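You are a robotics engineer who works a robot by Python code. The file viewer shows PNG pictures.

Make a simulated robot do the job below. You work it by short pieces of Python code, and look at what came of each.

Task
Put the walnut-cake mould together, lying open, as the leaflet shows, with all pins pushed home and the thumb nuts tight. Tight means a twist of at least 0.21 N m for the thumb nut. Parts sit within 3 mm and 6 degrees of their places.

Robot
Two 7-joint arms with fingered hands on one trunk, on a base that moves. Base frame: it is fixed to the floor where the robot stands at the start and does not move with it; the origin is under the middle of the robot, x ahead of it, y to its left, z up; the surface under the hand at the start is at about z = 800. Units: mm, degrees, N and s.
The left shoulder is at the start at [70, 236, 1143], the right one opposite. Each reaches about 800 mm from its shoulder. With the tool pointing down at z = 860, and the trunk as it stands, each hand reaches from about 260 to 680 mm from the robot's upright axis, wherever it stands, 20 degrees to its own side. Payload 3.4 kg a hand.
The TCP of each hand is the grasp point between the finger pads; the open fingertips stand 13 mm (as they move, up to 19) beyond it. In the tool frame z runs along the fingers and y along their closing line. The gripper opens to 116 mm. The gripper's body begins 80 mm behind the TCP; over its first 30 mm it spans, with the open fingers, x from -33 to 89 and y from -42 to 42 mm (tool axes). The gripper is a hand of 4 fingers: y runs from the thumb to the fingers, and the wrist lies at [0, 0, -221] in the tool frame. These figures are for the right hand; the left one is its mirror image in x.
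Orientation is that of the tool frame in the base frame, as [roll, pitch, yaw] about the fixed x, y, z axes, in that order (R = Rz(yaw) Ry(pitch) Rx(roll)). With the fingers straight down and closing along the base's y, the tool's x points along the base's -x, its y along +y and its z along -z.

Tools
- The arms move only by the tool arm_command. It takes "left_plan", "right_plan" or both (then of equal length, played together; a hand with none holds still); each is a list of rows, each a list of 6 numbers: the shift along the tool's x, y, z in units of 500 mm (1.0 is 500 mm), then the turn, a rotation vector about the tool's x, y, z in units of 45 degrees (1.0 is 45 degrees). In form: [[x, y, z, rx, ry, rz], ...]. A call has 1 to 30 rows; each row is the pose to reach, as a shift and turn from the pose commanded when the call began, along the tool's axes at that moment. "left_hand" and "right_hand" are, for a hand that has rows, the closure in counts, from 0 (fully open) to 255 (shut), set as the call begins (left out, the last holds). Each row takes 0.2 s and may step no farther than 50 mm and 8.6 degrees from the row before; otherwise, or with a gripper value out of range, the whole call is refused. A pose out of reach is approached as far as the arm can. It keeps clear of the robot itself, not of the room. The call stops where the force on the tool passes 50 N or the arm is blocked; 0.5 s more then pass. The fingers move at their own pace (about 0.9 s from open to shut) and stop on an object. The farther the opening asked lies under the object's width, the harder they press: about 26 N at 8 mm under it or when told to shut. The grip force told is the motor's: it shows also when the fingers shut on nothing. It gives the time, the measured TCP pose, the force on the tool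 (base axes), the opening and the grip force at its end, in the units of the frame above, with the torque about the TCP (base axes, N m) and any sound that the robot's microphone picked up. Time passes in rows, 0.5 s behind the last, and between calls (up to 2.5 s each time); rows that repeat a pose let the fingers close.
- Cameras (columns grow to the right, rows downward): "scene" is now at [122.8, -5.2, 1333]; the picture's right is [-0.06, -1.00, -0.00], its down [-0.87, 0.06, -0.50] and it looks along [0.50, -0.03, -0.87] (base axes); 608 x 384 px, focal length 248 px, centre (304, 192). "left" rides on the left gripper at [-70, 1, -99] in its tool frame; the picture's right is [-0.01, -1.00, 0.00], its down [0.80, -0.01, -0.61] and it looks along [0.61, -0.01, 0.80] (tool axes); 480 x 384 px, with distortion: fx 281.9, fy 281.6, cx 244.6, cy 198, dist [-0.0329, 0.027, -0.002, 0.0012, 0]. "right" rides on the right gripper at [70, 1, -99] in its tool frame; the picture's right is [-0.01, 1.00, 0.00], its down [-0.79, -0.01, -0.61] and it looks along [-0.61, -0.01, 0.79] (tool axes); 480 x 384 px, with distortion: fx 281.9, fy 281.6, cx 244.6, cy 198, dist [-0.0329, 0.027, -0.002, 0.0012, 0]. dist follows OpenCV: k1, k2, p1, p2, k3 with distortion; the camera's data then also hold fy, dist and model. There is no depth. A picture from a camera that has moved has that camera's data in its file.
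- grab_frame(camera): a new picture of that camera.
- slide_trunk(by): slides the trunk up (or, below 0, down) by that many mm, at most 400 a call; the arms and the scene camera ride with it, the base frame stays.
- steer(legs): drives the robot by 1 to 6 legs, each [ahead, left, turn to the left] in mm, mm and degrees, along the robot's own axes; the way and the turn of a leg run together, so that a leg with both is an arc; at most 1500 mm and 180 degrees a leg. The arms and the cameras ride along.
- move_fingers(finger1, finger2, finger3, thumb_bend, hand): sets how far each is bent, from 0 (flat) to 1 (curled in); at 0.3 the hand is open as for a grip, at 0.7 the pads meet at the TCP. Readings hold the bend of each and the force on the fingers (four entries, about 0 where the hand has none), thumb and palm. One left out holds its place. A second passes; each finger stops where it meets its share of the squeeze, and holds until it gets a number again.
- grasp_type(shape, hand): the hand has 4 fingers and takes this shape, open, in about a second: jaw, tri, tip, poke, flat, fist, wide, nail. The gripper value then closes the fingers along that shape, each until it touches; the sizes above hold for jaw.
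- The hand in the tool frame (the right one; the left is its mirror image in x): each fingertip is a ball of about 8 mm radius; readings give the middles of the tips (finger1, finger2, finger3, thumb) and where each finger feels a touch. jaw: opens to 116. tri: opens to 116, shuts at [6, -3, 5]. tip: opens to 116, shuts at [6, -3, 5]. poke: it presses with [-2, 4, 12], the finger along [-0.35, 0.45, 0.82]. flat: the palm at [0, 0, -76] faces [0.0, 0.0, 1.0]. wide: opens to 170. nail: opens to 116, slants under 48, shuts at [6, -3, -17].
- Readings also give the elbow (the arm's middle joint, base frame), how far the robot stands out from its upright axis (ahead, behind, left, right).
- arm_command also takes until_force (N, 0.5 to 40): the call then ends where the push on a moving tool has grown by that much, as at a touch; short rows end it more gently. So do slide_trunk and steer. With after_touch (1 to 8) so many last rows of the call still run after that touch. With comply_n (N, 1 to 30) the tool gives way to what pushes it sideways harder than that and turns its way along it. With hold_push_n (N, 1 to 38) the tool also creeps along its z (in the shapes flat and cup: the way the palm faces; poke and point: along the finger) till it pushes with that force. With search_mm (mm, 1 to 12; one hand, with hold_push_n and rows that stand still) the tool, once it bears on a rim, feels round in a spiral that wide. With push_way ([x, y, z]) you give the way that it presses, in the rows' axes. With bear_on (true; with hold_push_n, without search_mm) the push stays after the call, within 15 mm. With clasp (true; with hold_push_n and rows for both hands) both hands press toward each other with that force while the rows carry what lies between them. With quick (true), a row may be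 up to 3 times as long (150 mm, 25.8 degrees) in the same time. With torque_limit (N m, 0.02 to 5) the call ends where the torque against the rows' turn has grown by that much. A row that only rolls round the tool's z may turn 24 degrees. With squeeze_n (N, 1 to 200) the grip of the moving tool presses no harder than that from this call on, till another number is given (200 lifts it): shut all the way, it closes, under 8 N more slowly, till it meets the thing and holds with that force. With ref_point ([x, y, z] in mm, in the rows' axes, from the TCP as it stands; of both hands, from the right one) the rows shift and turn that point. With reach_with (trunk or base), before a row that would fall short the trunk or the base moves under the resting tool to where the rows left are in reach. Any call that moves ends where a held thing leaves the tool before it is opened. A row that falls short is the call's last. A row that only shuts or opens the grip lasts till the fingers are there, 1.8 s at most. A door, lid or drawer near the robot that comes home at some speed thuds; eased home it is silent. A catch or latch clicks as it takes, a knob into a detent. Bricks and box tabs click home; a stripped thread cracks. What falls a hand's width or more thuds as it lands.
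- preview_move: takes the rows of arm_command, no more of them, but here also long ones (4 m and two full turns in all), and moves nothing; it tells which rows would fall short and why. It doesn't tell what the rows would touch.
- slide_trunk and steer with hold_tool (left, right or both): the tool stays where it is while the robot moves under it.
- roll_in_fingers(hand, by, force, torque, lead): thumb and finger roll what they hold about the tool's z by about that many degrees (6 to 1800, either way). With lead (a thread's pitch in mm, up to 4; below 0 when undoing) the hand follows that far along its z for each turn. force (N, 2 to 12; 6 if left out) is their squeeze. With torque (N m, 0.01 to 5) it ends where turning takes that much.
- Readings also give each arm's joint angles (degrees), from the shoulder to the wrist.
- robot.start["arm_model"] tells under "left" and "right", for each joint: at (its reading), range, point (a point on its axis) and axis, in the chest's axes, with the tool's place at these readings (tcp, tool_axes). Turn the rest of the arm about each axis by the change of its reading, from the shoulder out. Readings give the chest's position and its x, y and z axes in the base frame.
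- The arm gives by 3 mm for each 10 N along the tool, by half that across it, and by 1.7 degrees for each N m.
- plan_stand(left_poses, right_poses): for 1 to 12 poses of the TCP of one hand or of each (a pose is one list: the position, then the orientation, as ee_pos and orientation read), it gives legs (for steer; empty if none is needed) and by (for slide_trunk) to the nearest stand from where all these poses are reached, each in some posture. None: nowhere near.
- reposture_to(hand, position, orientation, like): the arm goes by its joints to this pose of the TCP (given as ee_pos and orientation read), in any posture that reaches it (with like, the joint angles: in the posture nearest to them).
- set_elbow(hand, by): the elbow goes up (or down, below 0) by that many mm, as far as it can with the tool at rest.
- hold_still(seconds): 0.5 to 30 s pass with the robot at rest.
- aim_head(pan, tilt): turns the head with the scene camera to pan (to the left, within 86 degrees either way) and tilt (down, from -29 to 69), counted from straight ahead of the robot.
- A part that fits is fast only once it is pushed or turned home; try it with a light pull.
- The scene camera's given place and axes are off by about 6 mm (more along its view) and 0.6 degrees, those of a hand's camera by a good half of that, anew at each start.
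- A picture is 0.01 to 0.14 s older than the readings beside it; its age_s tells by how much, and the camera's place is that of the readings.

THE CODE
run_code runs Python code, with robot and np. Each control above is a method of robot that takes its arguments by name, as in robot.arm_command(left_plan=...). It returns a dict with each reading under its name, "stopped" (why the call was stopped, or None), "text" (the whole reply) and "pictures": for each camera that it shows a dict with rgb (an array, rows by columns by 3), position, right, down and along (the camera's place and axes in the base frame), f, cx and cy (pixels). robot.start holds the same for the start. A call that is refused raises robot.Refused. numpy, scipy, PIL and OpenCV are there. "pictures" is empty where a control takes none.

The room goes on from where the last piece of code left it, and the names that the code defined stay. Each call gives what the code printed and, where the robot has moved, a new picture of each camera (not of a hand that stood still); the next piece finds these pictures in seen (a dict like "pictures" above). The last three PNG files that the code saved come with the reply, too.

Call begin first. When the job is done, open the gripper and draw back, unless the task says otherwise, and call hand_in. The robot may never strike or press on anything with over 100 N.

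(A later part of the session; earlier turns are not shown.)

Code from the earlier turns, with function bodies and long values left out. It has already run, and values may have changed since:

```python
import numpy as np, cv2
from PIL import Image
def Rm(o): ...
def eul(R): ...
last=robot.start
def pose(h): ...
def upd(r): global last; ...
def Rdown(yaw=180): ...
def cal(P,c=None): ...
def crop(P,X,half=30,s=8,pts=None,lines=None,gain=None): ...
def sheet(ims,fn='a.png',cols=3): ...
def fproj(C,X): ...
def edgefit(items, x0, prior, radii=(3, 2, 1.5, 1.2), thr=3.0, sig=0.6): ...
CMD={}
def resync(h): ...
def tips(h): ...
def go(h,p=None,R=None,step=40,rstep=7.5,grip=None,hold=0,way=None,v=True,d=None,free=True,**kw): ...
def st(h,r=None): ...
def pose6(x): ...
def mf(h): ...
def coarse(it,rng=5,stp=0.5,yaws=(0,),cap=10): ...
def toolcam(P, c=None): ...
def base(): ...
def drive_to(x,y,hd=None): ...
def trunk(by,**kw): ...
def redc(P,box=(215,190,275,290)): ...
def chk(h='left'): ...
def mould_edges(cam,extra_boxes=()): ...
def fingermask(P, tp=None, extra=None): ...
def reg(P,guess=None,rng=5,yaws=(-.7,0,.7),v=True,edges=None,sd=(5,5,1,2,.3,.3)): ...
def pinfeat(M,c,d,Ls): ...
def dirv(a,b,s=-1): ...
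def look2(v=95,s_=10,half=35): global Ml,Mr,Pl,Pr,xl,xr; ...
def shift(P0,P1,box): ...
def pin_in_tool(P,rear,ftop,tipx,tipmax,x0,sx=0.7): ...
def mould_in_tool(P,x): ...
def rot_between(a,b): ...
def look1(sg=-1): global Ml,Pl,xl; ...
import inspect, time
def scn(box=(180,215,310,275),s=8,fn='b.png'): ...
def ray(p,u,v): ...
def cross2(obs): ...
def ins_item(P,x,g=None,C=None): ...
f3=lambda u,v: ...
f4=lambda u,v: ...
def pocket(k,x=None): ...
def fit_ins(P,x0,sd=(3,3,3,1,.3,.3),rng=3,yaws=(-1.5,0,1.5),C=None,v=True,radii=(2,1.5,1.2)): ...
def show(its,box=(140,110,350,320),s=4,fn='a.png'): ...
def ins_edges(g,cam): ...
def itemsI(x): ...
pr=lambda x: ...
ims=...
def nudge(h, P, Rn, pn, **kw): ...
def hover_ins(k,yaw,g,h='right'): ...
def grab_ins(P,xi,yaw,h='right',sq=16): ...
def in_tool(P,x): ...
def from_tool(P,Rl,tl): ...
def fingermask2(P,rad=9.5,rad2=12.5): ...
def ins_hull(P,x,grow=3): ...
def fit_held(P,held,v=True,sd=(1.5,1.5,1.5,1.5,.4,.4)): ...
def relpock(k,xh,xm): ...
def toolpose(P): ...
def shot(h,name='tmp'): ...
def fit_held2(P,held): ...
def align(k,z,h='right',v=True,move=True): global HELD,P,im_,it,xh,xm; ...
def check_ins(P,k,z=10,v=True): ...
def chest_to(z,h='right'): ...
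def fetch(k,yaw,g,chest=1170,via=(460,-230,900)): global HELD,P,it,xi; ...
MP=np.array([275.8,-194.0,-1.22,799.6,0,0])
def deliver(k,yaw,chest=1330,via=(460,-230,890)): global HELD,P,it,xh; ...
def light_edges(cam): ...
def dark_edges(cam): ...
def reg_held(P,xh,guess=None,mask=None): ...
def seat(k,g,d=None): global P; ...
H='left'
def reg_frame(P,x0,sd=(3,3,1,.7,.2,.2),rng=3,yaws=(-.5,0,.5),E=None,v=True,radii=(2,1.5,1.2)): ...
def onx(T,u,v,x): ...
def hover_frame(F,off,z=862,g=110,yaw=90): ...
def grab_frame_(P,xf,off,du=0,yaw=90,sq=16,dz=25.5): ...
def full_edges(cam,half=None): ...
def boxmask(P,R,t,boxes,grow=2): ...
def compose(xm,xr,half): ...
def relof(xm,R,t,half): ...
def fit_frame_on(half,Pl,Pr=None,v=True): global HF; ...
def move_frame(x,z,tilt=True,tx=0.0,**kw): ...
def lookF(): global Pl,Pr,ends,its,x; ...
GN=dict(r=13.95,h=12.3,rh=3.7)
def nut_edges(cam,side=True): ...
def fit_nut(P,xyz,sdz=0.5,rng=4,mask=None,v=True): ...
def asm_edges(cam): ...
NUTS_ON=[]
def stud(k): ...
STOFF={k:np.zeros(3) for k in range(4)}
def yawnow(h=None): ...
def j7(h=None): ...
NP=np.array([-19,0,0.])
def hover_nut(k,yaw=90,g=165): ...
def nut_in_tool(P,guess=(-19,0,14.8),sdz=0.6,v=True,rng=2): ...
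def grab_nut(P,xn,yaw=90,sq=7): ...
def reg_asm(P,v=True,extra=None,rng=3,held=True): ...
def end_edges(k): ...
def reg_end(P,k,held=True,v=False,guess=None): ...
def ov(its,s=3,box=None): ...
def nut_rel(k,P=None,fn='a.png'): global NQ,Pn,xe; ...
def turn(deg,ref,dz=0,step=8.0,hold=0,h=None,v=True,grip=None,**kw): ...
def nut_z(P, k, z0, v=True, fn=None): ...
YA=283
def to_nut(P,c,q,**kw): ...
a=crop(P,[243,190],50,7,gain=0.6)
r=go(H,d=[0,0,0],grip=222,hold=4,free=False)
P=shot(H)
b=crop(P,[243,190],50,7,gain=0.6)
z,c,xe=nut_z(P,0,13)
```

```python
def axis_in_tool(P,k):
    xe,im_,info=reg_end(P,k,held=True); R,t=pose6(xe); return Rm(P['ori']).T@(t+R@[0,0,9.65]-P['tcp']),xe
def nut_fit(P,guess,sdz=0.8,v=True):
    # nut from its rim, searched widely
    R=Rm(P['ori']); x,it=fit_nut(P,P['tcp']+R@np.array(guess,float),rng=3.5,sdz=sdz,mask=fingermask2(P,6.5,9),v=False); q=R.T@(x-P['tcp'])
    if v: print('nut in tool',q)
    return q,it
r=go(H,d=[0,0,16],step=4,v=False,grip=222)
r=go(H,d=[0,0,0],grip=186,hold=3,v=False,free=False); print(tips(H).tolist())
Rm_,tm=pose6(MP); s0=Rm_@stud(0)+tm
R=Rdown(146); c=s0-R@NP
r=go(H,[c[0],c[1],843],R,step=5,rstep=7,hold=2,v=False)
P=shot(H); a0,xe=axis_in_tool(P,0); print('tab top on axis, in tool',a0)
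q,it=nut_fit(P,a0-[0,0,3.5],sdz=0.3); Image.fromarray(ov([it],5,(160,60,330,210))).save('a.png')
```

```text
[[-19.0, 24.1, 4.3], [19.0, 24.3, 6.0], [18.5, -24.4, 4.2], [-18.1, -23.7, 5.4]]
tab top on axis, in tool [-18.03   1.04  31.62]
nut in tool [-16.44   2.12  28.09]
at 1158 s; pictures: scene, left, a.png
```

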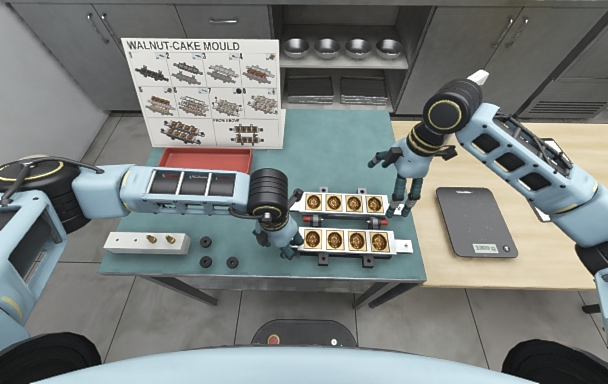

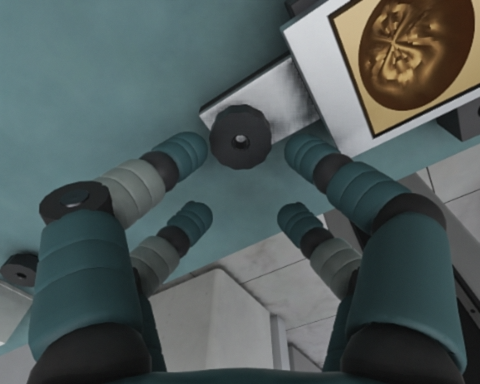

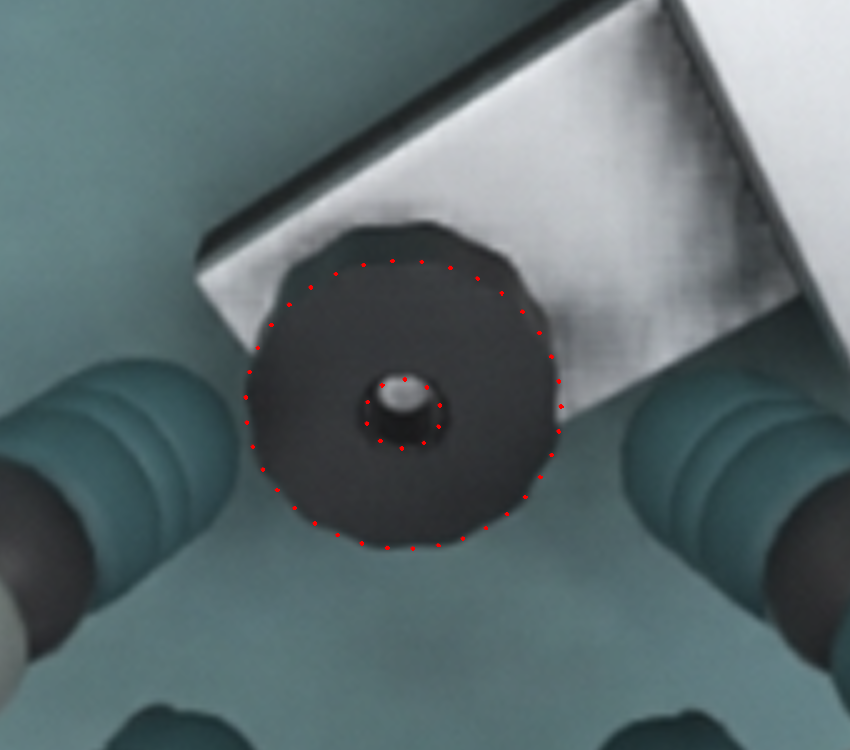

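```python
def maxis(r,q,h=None):
    h=h or H; p,R=pose(h); F=np.array(r[h+'_mean force'] if h+'_mean force' in r else r[h+'_wrist_force']); M_=np.array(r[h+'_moment'])
    return M_[2]+np.cross(-(R@(np.array(q)*[1,1,0]))/1000,F)[2]
def stud_depth(P,q):
    # centroid of the stud's bright tip in the hole -> depth under the nut's top
    T=toolcam(P); top=np.array(q)-[0,0,GN['h']]; c=fproj(T,top[None])[0]; gimg=P['rgb'].astype(float).mean(2)
    yy,xx=np.mgrid[:384,:480]; m=((xx-c[0])**2+(yy-c[1])**2)<9.5**2; w=np.clip(gimg-(np.median(gimg[((xx-c[0])**2+(yy-c[1])**2<20**2)&~m])+12),0,None)*m
    if w.sum()<30: return None
    uv=np.array([(w*xx).sum(),(w*yy).sum()])/w.sum(); d=ray(T,*uv); s=(top[0]-T['position'][0])/d[0]; return (T['position']+d*s)[2]-top[2]
LOG=[]
def stroke(deg=112,sq=9,lim=0.14,push=2,zt=14.3,back=True,guess=None):
    global Q_,ims
    P=shot(H); q,it=nut_fit(P,Q_ if guess is None else guess,sdz=0.3,v=False); ims.append(crop(P,fproj(toolcam(P),(q-[0,0,12.3])[None])[0],36,5,gain=0.6)); sd_=stud_depth(P,q)
    e=q-[-19,0,zt]; R=CMD[H][1]; p0=CMD[H][0].copy()
    r=go(H,way=[(p0+R@(e*[1,1,0]),None),(p0+R@e,None)],step=2,until_force=2,free=False,v=False,hold=1)
    if r.get('stopped'): print('!! touched on the way down'); return 'down'
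    r=go(H,d=[0,0,0],grip=255,squeeze_n=sq,hold=4,free=False,v=False); t=r.get(H+'_touch'); z0=pose(H)[0][2]; y0=yawnow()
    r=turn(deg,NP,hold=2,torque_limit=lim,hold_push_n=push,v=False); y1=eul(pose(H)[1])[2]; dn=(y0-y1+180)%360-180
    print('q',q,'depth',None if sd_ is None else round(sd_,2),'turned %.0f'%dn,'z %.1f->%.1f'%(z0,pose(H)[0][2]),'F',r[H+'_wrist_force'],'Max %.3f'%maxis(r,NP),r[H+'_finger forces'],r.get('stopped'),[ (k,v) for k,v in r.items() if 'sound' in k or 'hear' in k])
    if r.get('stopped') or not back: return 'stop'
    release_back(dn); return 'ok'
def release_back(dn,up_=7):
    global Q_
    F=mf(H); F=np.zeros(3) if F is None else F
    go(H,d=[F[0]*.15,F[1]*.15,0.4],grip=188,hold=2,free=False,v=False)
    n=int(np.ceil(abs(dn)/8)); rows=[[0,0,-up_/2/500,0,0,0],[0,0,-up_/500,0,0,0]]+[[0,0,-up_/500,0,0,-dn*i/n/45] for i in range(1,n+1)]; rows+=[rows[-1]]
    r=upd(robot.arm_command(**{H+'_plan':rows},ref_point=[-19.,0,0],until_force=5)); resync(H)
    if r.get('stopped'): st(H,r)
    Q_=np.array([-19,0,14.3+up_])
Q_=q.copy(); ims=[]
for i in range(3):
    s=stroke()
    if s!='ok': break
P=shot(H); q,it=nut_fit(P,Q_,sdz=0.3); ims.append(crop(P,fproj(toolcam(P),(q-[0,0,12.3])[None])[0],36,5,gain=0.6)); print(stud_depth(P,q),yawnow()); sheet(ims,cols=4)
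```

```text
q [-16.47   2.12  28.07] depth 4.53 turned 112 z 828.8->827.8 F [5.0, 2.4, 2.3] Max 0.034 [9.6, 0.0, 0.0, 0.0, 8.0, 0.0] None []
q [-18.01  -0.84  21.28] depth 4.27 turned 112 z 826.8->825.7 F [5.2, 1.6, 1.2] Max 0.118 [9.5, 0.0, 0.0, 0.1, 7.0, 0.0] None []
q [-17.87  -0.69  21.14] depth 4.03 turned 17 z 824.4->825.5 F [-3.5, 7.8, 0.9] Max -0.003 [9.2, 0.0, 0.0, 0.1, 8.6, 0.0] stopped in row 4 (left hand): the torque grew by the amount asked; the commanded pose is now the measured one []
nut in tool [-24.18  -0.16  21.29]
None 129.7
at 1188 s; pictures: scene, left, a.png
```

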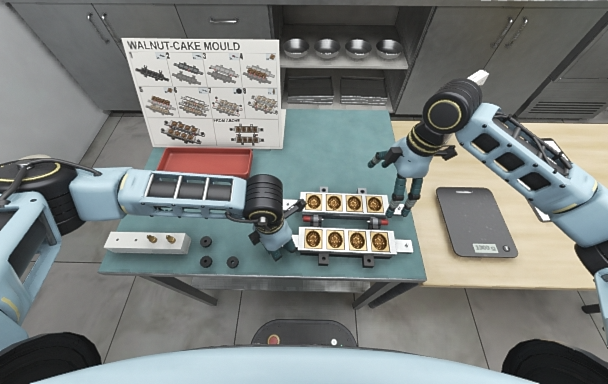

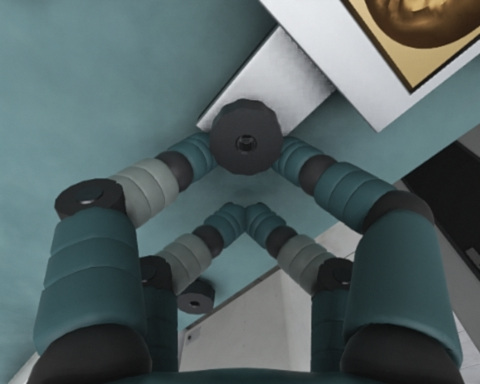

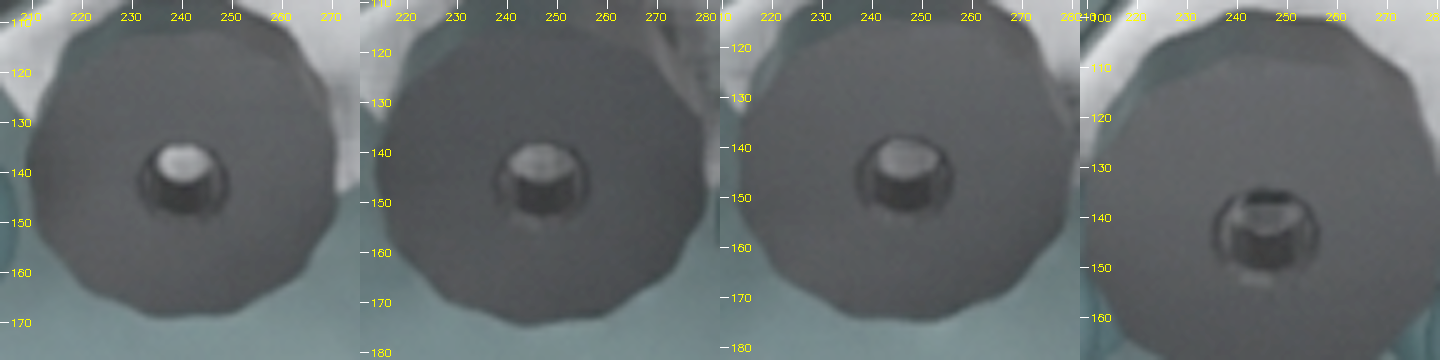

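```python
print(mf(H)); release_back(17,up_=11)
DEPTH={0:4.0}
def locate(k):
    P=shot(H); a0,xe=axis_in_tool(P,k); g=a0-[0,0,DEPTH[k]]; q,it=nut_fit(P,g,sdz=0.1,v=False); sd_=stud_depth(P,q)
    ims.append(crop(P,fproj(toolcam(P),(q-[0,0,12.3])[None])[0],36,5,gain=0.6)); return P,q,a0,sd_
def stroke(k,deg=112,sq=9,lim=0.2,zt=13.9,back=True,ref=(-19,0)):
    P,q,a0,sd_=locate(k)
    e=q-[-19,0,zt]; R=CMD[H][1]; p0=CMD[H][0].copy()
    r=go(H,way=[(p0+R@(e*[1,1,0]),None),(p0+R@e,None)],step=2.5,until_force=2.5,free=False,v=False,hold=1)
    if r.get('stopped'): print('!! touched on the way down'); return 'down'
    r=go(H,d=[0,0,0],grip=255,squeeze_n=sq,hold=4,free=False,v=False); z0=pose(H)[0][2]; y0=yawnow(); F0=mf(H)
    r=turn(deg,ref,dz=0.85*deg/360,hold=3,torque_limit=lim,v=False); y1=eul(pose(H)[1])[2]; dn=(y0-y1+180)%360-180
    DEPTH[k]=max(0,DEPTH[k]-0.85*dn/360); Rt=pose(H)[1]
    print('q',q,'axis',a0[:2],'depth',None if sd_ is None else round(sd_,2),'turned %.0f'%dn,'z %.1f'%z0,'F0',R.T@F0,'F1',Rt.T@(mf(H) if mf(H) is not None else np.array(r[H+'_wrist_force'])),'Max %.3f'%maxis(r,NP),r.get('stopped') or '',[(k_,v) for k_,v in r.items() if 'sound' in k_ or 'hear' in k_] or '')
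    if r.get('stopped') or not back: return 'stop'
    release_back(dn); return 'ok'
ims=[]
for i in range(4):
    s=stroke(0)
    if s!='ok': break
sheet(ims,cols=4); print(yawnow(),DEPTH)
```

```text
None
q [-22.47  -0.99  21.06] axis [-24.   -2.1] depth 3.19 turned 112 z 828.6 F0 [ 0.   -0.12 -0.24] F1 [-0.16 -2.34  0.21] Max 0.024  
q [-18.56  -0.47  22.45] axis [-20.3   -1.45] depth 3.18 turned 112 z 827.1 F0 [ 0.22 -0.1  -0.03] F1 [ 1.13  0.13 -0.69] Max 0.037  
q [-18.93   0.13  21.96] axis [-20.79  -0.94] depth 3.0 turned 112 z 826.0 F0 [ 0.06  0.18 -0.19] F1 [ 4.92 -0.15 -0.05] Max -0.007  
q [-18.91   0.68  20.92] axis [-20.46  -0.59] depth 2.86 turned 112 z 826.4 F0 [-0.    0.22 -0.06] F1 [ 2.47  3.38 -0.19] Max 0.056  
146.8 {0: np.float64(2.9429305555555554)}
at 1242 s; pictures: scene, left, a.png
```

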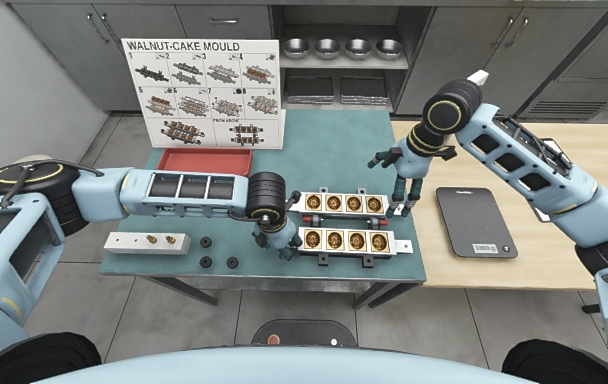

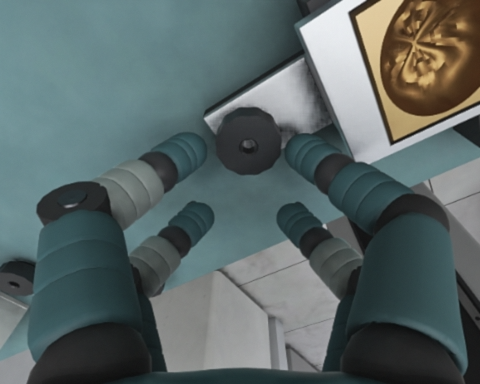

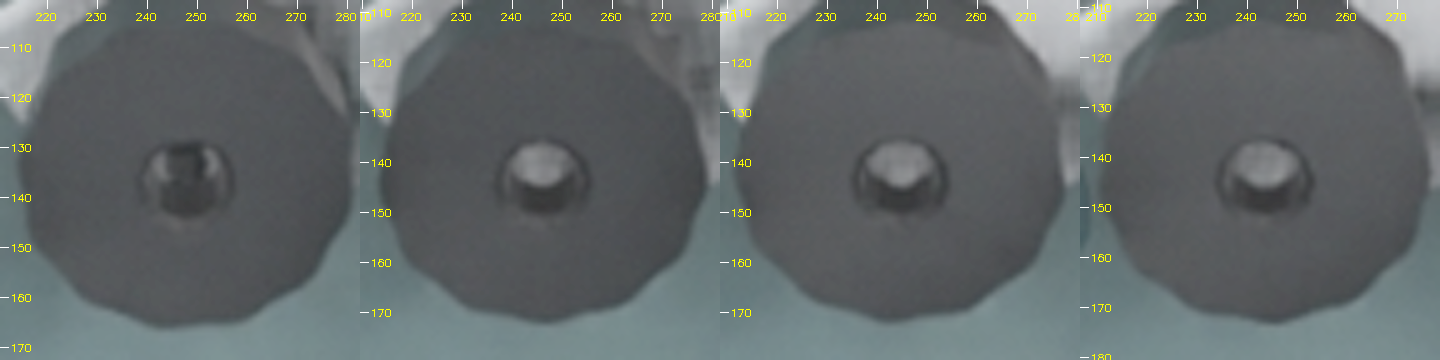

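```python
ims=[]; t0=time.time()
for i in range(8):
    s=stroke(0)
    if s!='ok': break
sheet(ims,cols=4); print(yawnow(), DEPTH, time.time()-t0)
```

```text
q [-18.32  -1.31  20.34] axis [-19.9   -2.55] depth 3.0 turned 112 z 826.4 F0 [ 0.27 -0.39 -0.27] F1 [1.77 0.43 0.33] Max -0.018  
q [-19.22   0.32  21.39] axis [-20.72  -0.96] depth 2.64 turned 112 z 827.0 F0 [-0.12  0.21 -0.12] F1 [ 1.29  3.43 -0.16] Max -0.005  
q [-17.82  -0.3   21.77] axis [-19.31  -1.53] depth 2.62 turned 112 z 825.5 F0 [ 0.08 -0.36 -0.07] F1 [3.1  0.35 0.16] Max 0.043  
q [-19.26  -0.4   21.4 ] axis [-20.6   -1.66] depth 2.21 turned 104 z 826.1 F0 [ 0.29 -0.12 -0.62] F1 [ 3.25 -0.27 -0.48] Max -0.035 stopped in row 15 (left hand): the torque grew by the amount asked; the commanded pose is now the measured one 
42.6 {0: np.float64(1.9021527777777776)} 81.5813856124878
at 1285 s; pictures: scene, left, a.png
```

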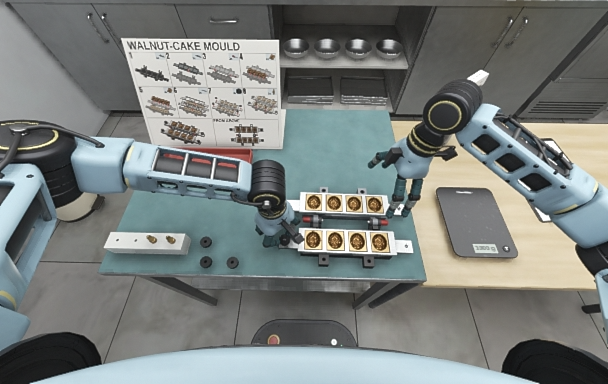

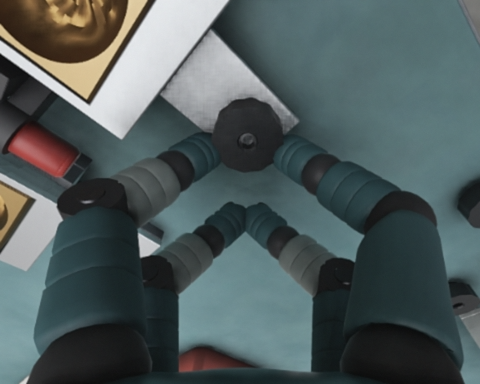

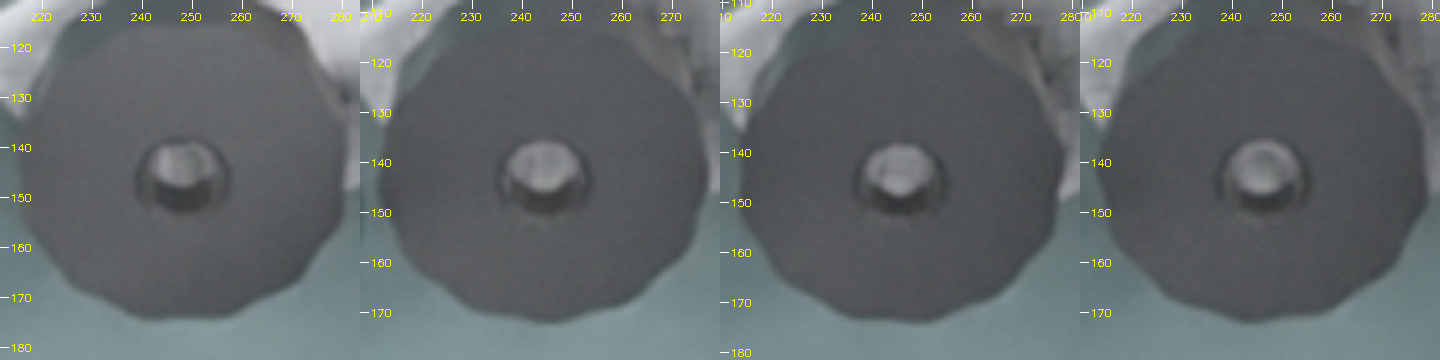

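```python
import inspect
ims=[]
release_back(104); print(yawnow(), pose(H)[0], j7(H), DEPTH)
s=stroke(0,deg=112,back=False); print(s, yawnow(), last['left_moment'], last['left_wrist_force'], last['left_finger forces'], last['left_fingertips'])
sheet(ims,'a.png') if False else Image.fromarray(np.hstack(ims)).save('a.png')
```

```text
146.80000000000004 [265.1 -29.  832.9] -36.6 {0: np.float64(1.9021527777777776)}
q [-15.07  -4.59  21.46] axis [-15.8   -6.28] depth 2.98 turned 88 z 824.4 F0 [-0.1  -0.26 -0.2 ] F1 [2.29 1.65 0.03] Max 0.079 stopped in row 12 (left hand): the torque grew by the amount asked; the commanded pose is now the measured one 
stop 58.60000000000001 [0.01, 0.0, 0.11] [2.6, 1.1, 0.0] [9.0, 0.1, 0.0, 0.1, 7.6, 0.0] [[-20.3, 19.3, 3.7], [18.5, 3.8, 3.7], [18.9, -6.3, 4.6], [-18.8, -17.7, 4.7]]
at 1298 s; pictures: scene, left, a.png
```

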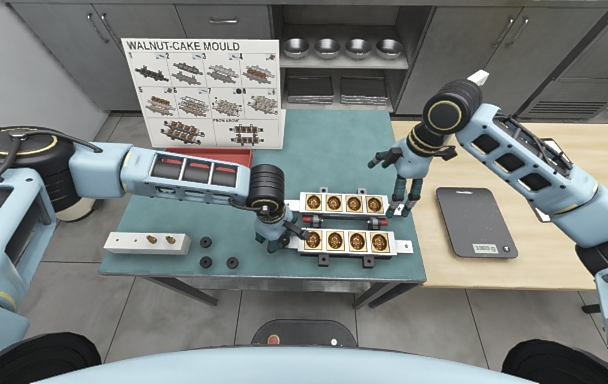

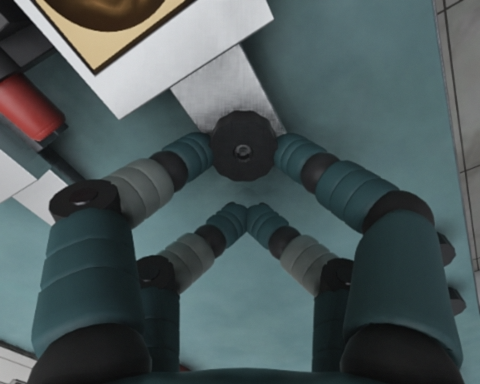

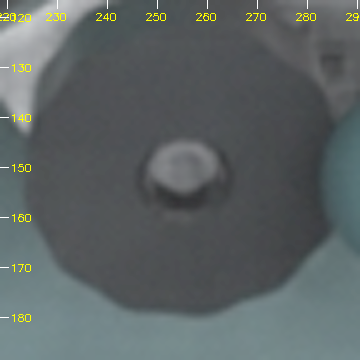

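```python
ims=[]
def nutcrop(P,q=(-19,0,14),half=40,z=5): return crop(P,fproj(toolcam(P),(np.array(q,float)-[0,0,12.3])[None])[0],half,z,gain=0.6)
P=shot(H); ims.append(nutcrop(P))
for i in range(3):
    r=turn(6,(-19,0),step=3,hold=4,v=False); Rt=pose(H)[1]
    print('yaw %.1f'%eul(Rt)[2],'F',Rt.T@mf(H),'M',r['left_moment'],'Max %.3f'%maxis(r,NP),r['left_finger forces'],r['left_fingertips'][0],r['left_fingertips'][3],r['left_touch'])
    P=shot(H); ims.append(nutcrop(P))
Image.fromarray(np.hstack(ims)).save('a.png')
```

```text
yaw 53.2 F [ 2.46 -0.15  0.1 ] M [0.03, 0.0, 0.14] Max 0.143 [9.6, 0.0, 0.0, 0.1, 9.4, 0.0] [-20.3, 19.3, 3.7] [-18.8, -17.7, 4.7] [[-19.7, 13.3, 4.0], None, None, [-18.2, -13.4, 4.3]]
yaw 47.3 F [ 2.62 -0.63  0.05] M [0.01, -0.05, 0.2] Max 0.212 [9.6, 0.0, 0.0, 0.0, 8.0, 0.1] [-20.3, 19.3, 3.7] [-19.0, -19.1, 3.8] [[-19.9, 14.4, 3.7], None, None, [-19.4, -13.0, 4.2]]
yaw 41.1 F [ 5.85  1.   -0.09] M [0.01, -0.03, 0.12] Max 0.101 [10.3, 0.1, 0.0, 0.1, 6.6, 0.1] [-20.3, 19.3, 3.7] [-18.1, -17.8, 3.5] [[-20.1, 14.0, 4.1], None, None, [-20.3, -13.1, 4.7]]
at 1302 s; pictures: scene, left, a.png
```

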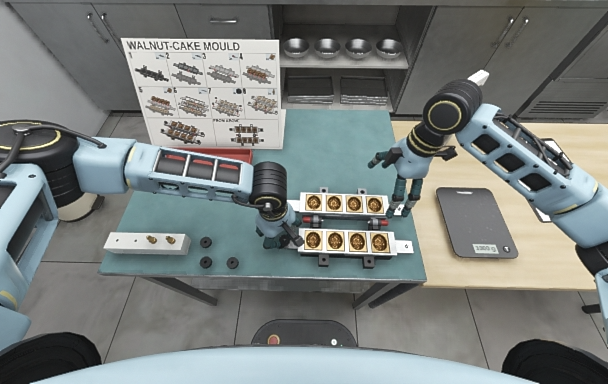

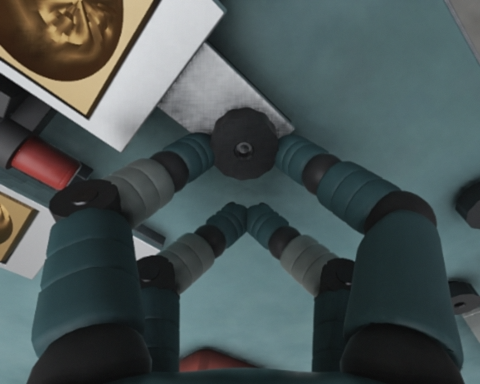

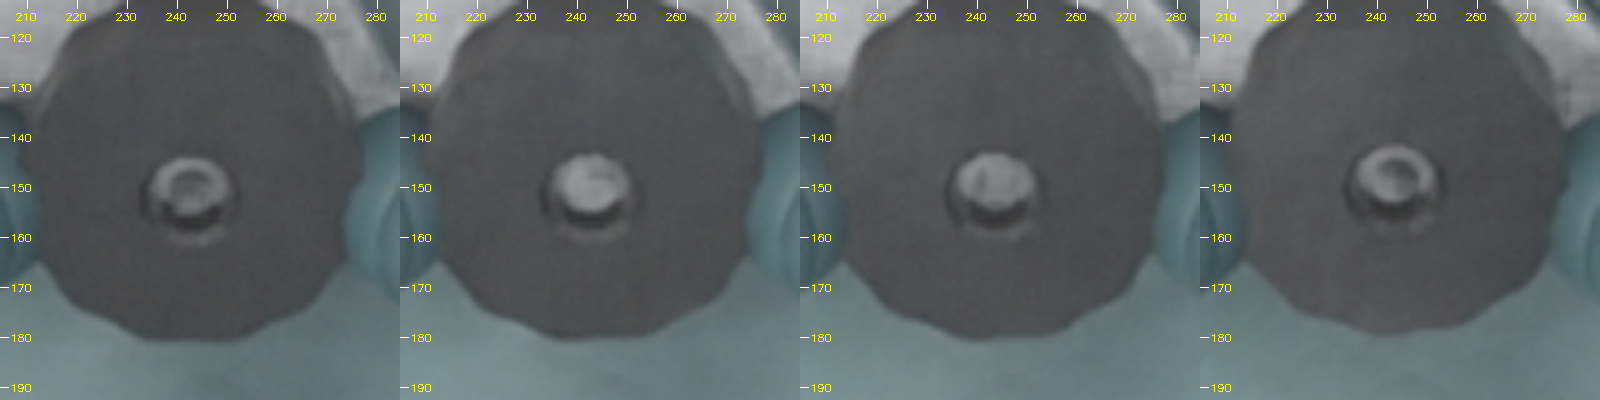

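```python
ims=[]
release_back(72); print(yawnow(), pose(H)[0], j7(H))
def regrip(k,sq,zt=13.9):
    P,q,a0,sd_=locate(k)
    e=q-[-19,0,zt]; R=CMD[H][1]; p0=CMD[H][0].copy()
    r=go(H,way=[(p0+R@(e*[1,1,0]),None),(p0+R@e,None)],step=2.5,until_force=2.5,free=False,v=False,hold=1)
    if r.get('stopped'): print('!! touched on the way down'); return None
    r=go(H,d=[0,0,0],grip=255,squeeze_n=sq,hold=6,free=False,v=False)
    print('q',q,'axis',a0,'depth',sd_,'F',R.T@mf(H),r[H+'_moment'],r[H+'_finger forces'],r[H+'_finger_gap'],r[H+'_touch'],'z',pose(H)[0][2]); return r
DEPTH[0]=1.9
r=regrip(0,18)
def tstep(deg,pic=True):
    r=turn(deg,(-19,0),step=2,hold=4,v=False); Rt=pose(H)[1]; m=maxis(r,NP)
    print('yaw %.1f'%eul(Rt)[2],'F',Rt.T@mf(H),'M',r[H+'_moment'],'Max %.3f'%m,r[H+'_finger forces'],r[H+'_touch'],[(k_,v) for k_,v in r.items() if 'sound' in k_ or 'hear' in k_ or 'micro' in k_] or '',r.get('stopped') or '')
    if pic: ims.append(nutcrop(shot(H),half=40,z=4))
    return m
ims=[nutcrop(shot(H),half=40,z=4)]
for i in range(5):
    m=tstep(4)
    if m>0.28: break
Image.fromarray(np.hstack(ims)).save('a.png')
```

```text
112.7 [269.8 -23.8 832.8] -70.3
q [-19.8   -0.67  20.23] axis [-21.06  -1.63  22.11] depth 2.7147521919578033 F [-0.   -0.53 -0.02] [0.02, 0.01, -0.06] [14.1, 0.1, 0.0, 0.0, 15.4, 0.1] 14.3 [[-17.6, 13.8, 4.4], None, None, [-18.2, -12.5, 4.3]] z 827.1
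yaw 108.7 F [ 0.83 -1.52 -0.04] M [0.03, -0.01, 0.04] Max 0.069 [15.6, 0.0, 0.1, 0.1, 17.5, 0.0] [[-17.9, 13.9, 4.4], None, None, [-18.8, -12.1, 3.8]]  
yaw 104.9 F [ 2.82 -2.81 -0.03] M [0.05, -0.01, 0.03] Max 0.083 [15.4, 0.0, 0.0, 0.0, 18.4, 0.1] [[-18.1, 13.9, 4.4], None, None, [-19.3, -12.5, 4.2]]  
yaw 101.2 F [ 1.58 -3.82  0.28] M [0.06, -0.01, 0.07] Max 0.142 [15.5, 0.0, 0.0, 0.1, 18.9, 0.0] [[-18.9, 12.5, 3.6], None, None, [-18.9, -12.0, 4.4]]  
yaw 97.2 F [ 1.61 -2.83 -0.24] M [0.06, 0.02, 0.15] Max 0.204 [16.5, 0.1, 0.0, 0.0, 18.9, 0.1] [[-18.2, 13.3, 3.6], None, None, [-19.0, -12.5, 4.3]]  
yaw 93.1 F [-1.51 -1.28  0.11] M [0.05, 0.02, 0.18] Max 0.204 [17.0, 0.0, 0.1, 0.1, 18.1, 0.0] [[-18.8, 13.3, 4.2], None, None, [-19.3, -13.8, 3.4]]
at 1317 s; pictures: scene, left, a.png
```

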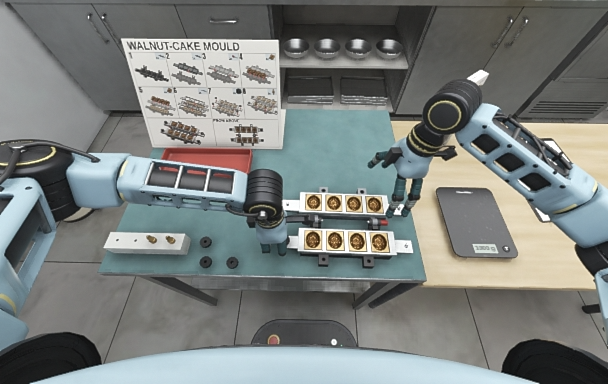

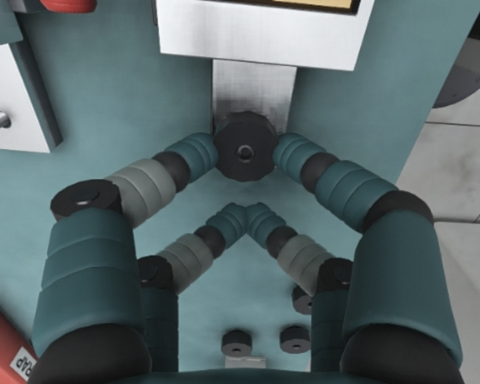

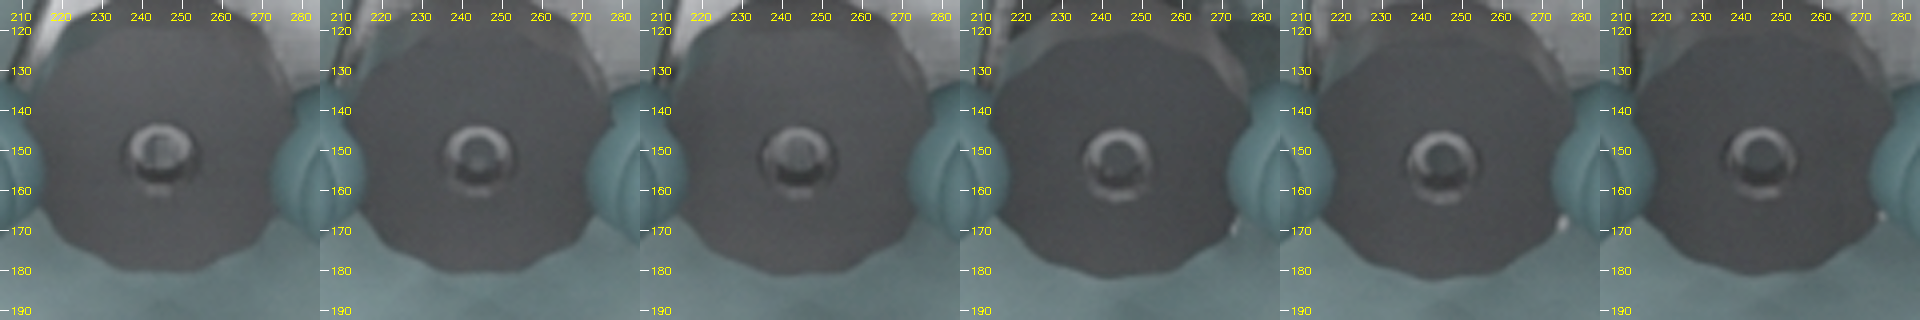

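```python
ims=ims[-1:]
for i in range(5):
    m=tstep(4)
    if m>0.29: break
Image.fromarray(np.hstack(ims)).save('a.png')
```

```text
yaw 89.2 F [-1.6  -0.26 -0.21] M [0.03, 0.01, 0.2] Max 0.205 [17.6, 0.1, 0.1, 0.1, 18.2, 0.1] [[-18.5, 12.8, 4.2], None, None, [-19.3, -13.0, 3.8]]  
yaw 85.2 F [ 0.79 -0.83  0.42] M [0.09, 0.01, 0.2] Max 0.216 [17.9, 0.0, 0.0, 0.1, 18.1, 0.0] [[-18.7, 13.6, 3.6], None, None, [-18.0, -13.2, 3.9]]  
yaw 81.1 F [0.96 0.63 1.14] M [0.04, -0.03, 0.26] Max 0.248 [18.9, 0.0, 0.0, 0.1, 17.9, 0.0] [[-19.1, 12.8, 3.2], None, None, [-17.7, -12.8, 4.1]]  
yaw 77.4 F [ 0.63 -0.69  1.96] M [0.07, -0.01, 0.21] Max 0.223 [18.0, 0.0, 0.0, 0.0, 19.0, 0.0] [[-19.2, 12.7, 3.4], None, None, [-17.7, -13.2, 3.9]]  
yaw 73.2 F [ 0.64 -0.38  0.1 ] M [0.06, 0.0, 0.26] Max 0.267 [18.9, 0.1, 0.0, 0.0, 19.2, 0.0] [[-19.5, 12.7, 4.3], None, None, [-18.4, -12.8, 3.7]]
at 1327 s; pictures: scene, left, a.png
```

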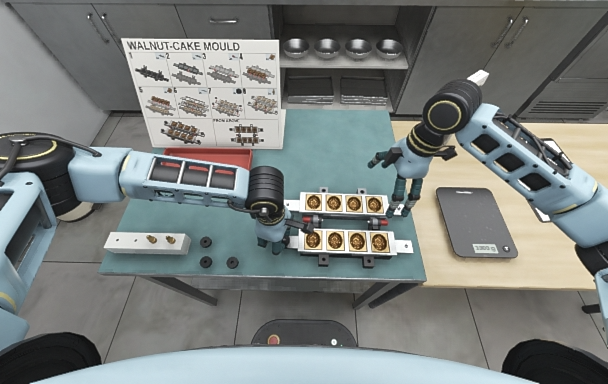

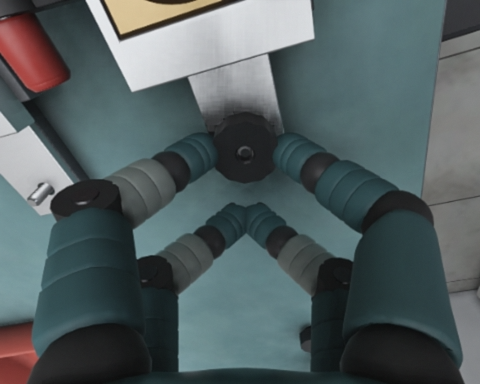

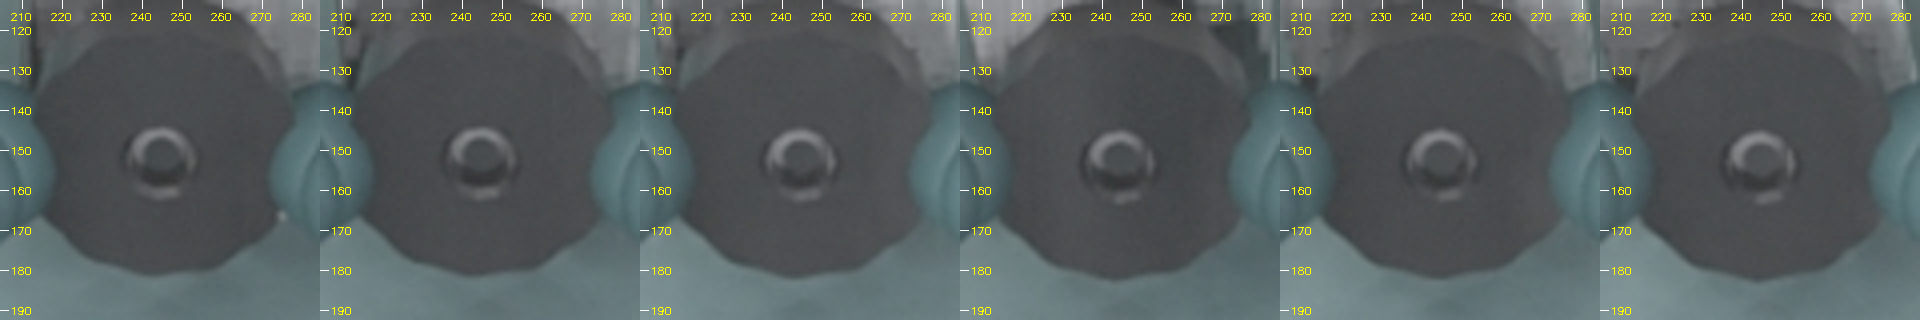

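```python
ims=ims[-1:]; ms=[]
for i in range(6):
    m=tstep(5,pic=(i%2==1)); ms.append(m)
    if np.mean(ms[-2:])>0.315 and len(ms)>1: break
for i in range(3):
    r=upd(robot.hold_still(seconds=0.5)); print(r[H+'_moment'],mf(H),'%.3f'%maxis(r,NP))
Image.fromarray(np.hstack(ims)).save('a.png')
```

```text
yaw 68.2 F [-0.29 -1.02  0.03] M [0.02, 0.0, 0.27] Max 0.289 [18.9, 0.0, 0.0, 0.0, 19.4, 0.0] [[-19.0, 12.4, 4.3], None, None, [-17.9, -13.0, 4.5]]  
yaw 63.5 F [ 0.55 -0.24  0.69] M [0.04, -0.01, 0.29] Max 0.295 [19.7, 0.0, 0.1, 0.1, 19.5, 0.0] [[-18.9, 13.4, 4.4], None, None, [-18.5, -13.5, 4.0]]  
yaw 58.2 F [-0.81 -1.46  2.5 ] M [0.11, -0.04, 0.27] Max 0.297 [18.9, 0.1, 0.0, 0.0, 20.6, 0.0] [[-19.0, 13.2, 3.8], None, None, [-17.7, -12.9, 3.9]]  
yaw 53.6 F [ 1.22 -0.09 -0.29] M [0.05, -0.02, 0.29] Max 0.292 [20.5, 0.1, 0.1, 0.0, 20.1, 0.0] [[-19.9, 14.1, 4.0], None, None, [-18.6, -12.9, 4.2]]  
yaw 48.2 F [ 0.65 -0.19  1.33] M [0.03, -0.02, 0.32] Max 0.323 [19.6, 0.0, 0.0, 0.0, 20.0, 0.1] [[-19.8, 14.5, 3.9], None, None, [-17.2, -12.2, 3.4]]  
yaw 43.4 F [ 0.32 -1.85  0.68] M [0.05, -0.03, 0.32] Max 0.355 [20.0, 0.1, 0.0, 0.0, 21.1, 0.0] [[-19.9, 14.1, 4.4], None, None, [-16.6, -12.7, 3.2]]  
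[0.08, -0.03, 0.32] [-0.66  1.26 -0.21] 0.346
[0.05, -0.08, 0.3] [-0.56  1.66  0.03] 0.330
[0.02, -0.01, 0.35] [-0.46  0.94 -0.66] 0.369
at 1340 s; pictures: scene, left, a.png
```

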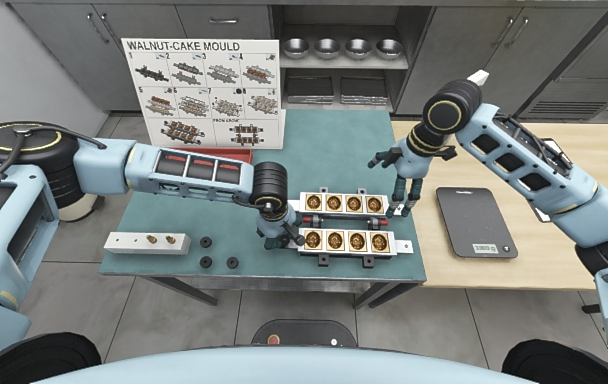

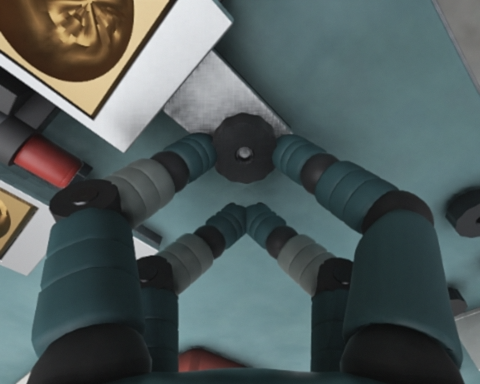

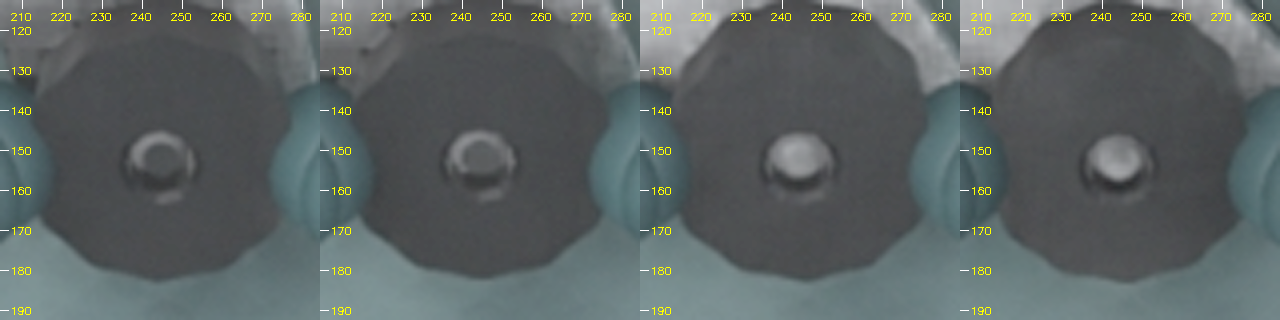

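```python
r=turn(-1.5,(-19,0),step=2,hold=2,v=False); print(maxis(r,NP))
release_back(45,up_=10); NUTS_ON.append(0) if isinstance(NUTS_ON,list) else NUTS_ON.add(0)
print(NUTS_ON,yawnow(),pose(H)[0], mf(H))
r=upd(robot.hold_still(seconds=0.5)); print(r[H+'_moment'],mf(H))
go(H,d=[0,0,25],step=10,v=False)
print(GN,STOFF)
```

```text
0.31004463916078684
[0] 89.30000000000001 [277.6 -22.8 838.4] None
[-0.01, 0.0, 0.04] [ 0.19  0.18 -0.08]
{'r': 13.95, 'h': 12.3, 'rh': 3.7} {0: array([ 0.5, -0.1,  0. ]), 1: array([0., 0., 0.]), 2: array([0., 0., 0.]), 3: array([0., 0., 0.])}
at 1347 s; pictures: scene, left
```

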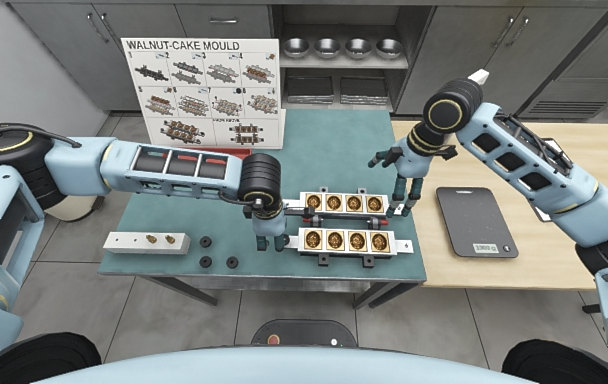

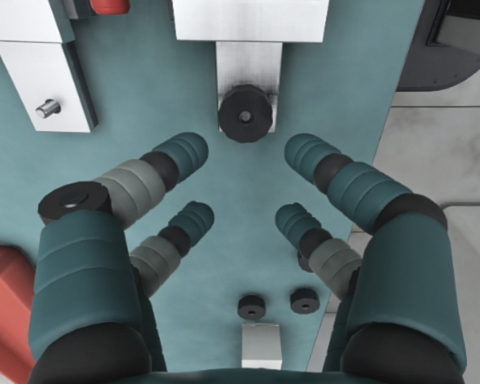

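```python
P=shot(H); z,_,xe=nut_z(P,0,11,fn='b.png')
go(H,[275,20,890],Rdown(180),step=20,grip=165,v=False); print(j7(H))
go(H,[272,100,885],Rdown(270),step=20,v=False); print(j7(H))
P,xn,it=hover_nut(3,yaw=270); print(j7(H),pose(H)[0])
Image.fromarray(ov([it],3,(0,0,480,300))).save('a.png')
```

```text
nut underside z 14.81 [-0.08  0.03] [26] end [276.85 -43.06  -1.02 798.95] [45]
-8.7
68.0
nut [271.6  157.11 799.33] [46] 0.2
61.1 [269.2 140.6 837.4]
at 1354 s; pictures: scene, left, b.png, a.png
```

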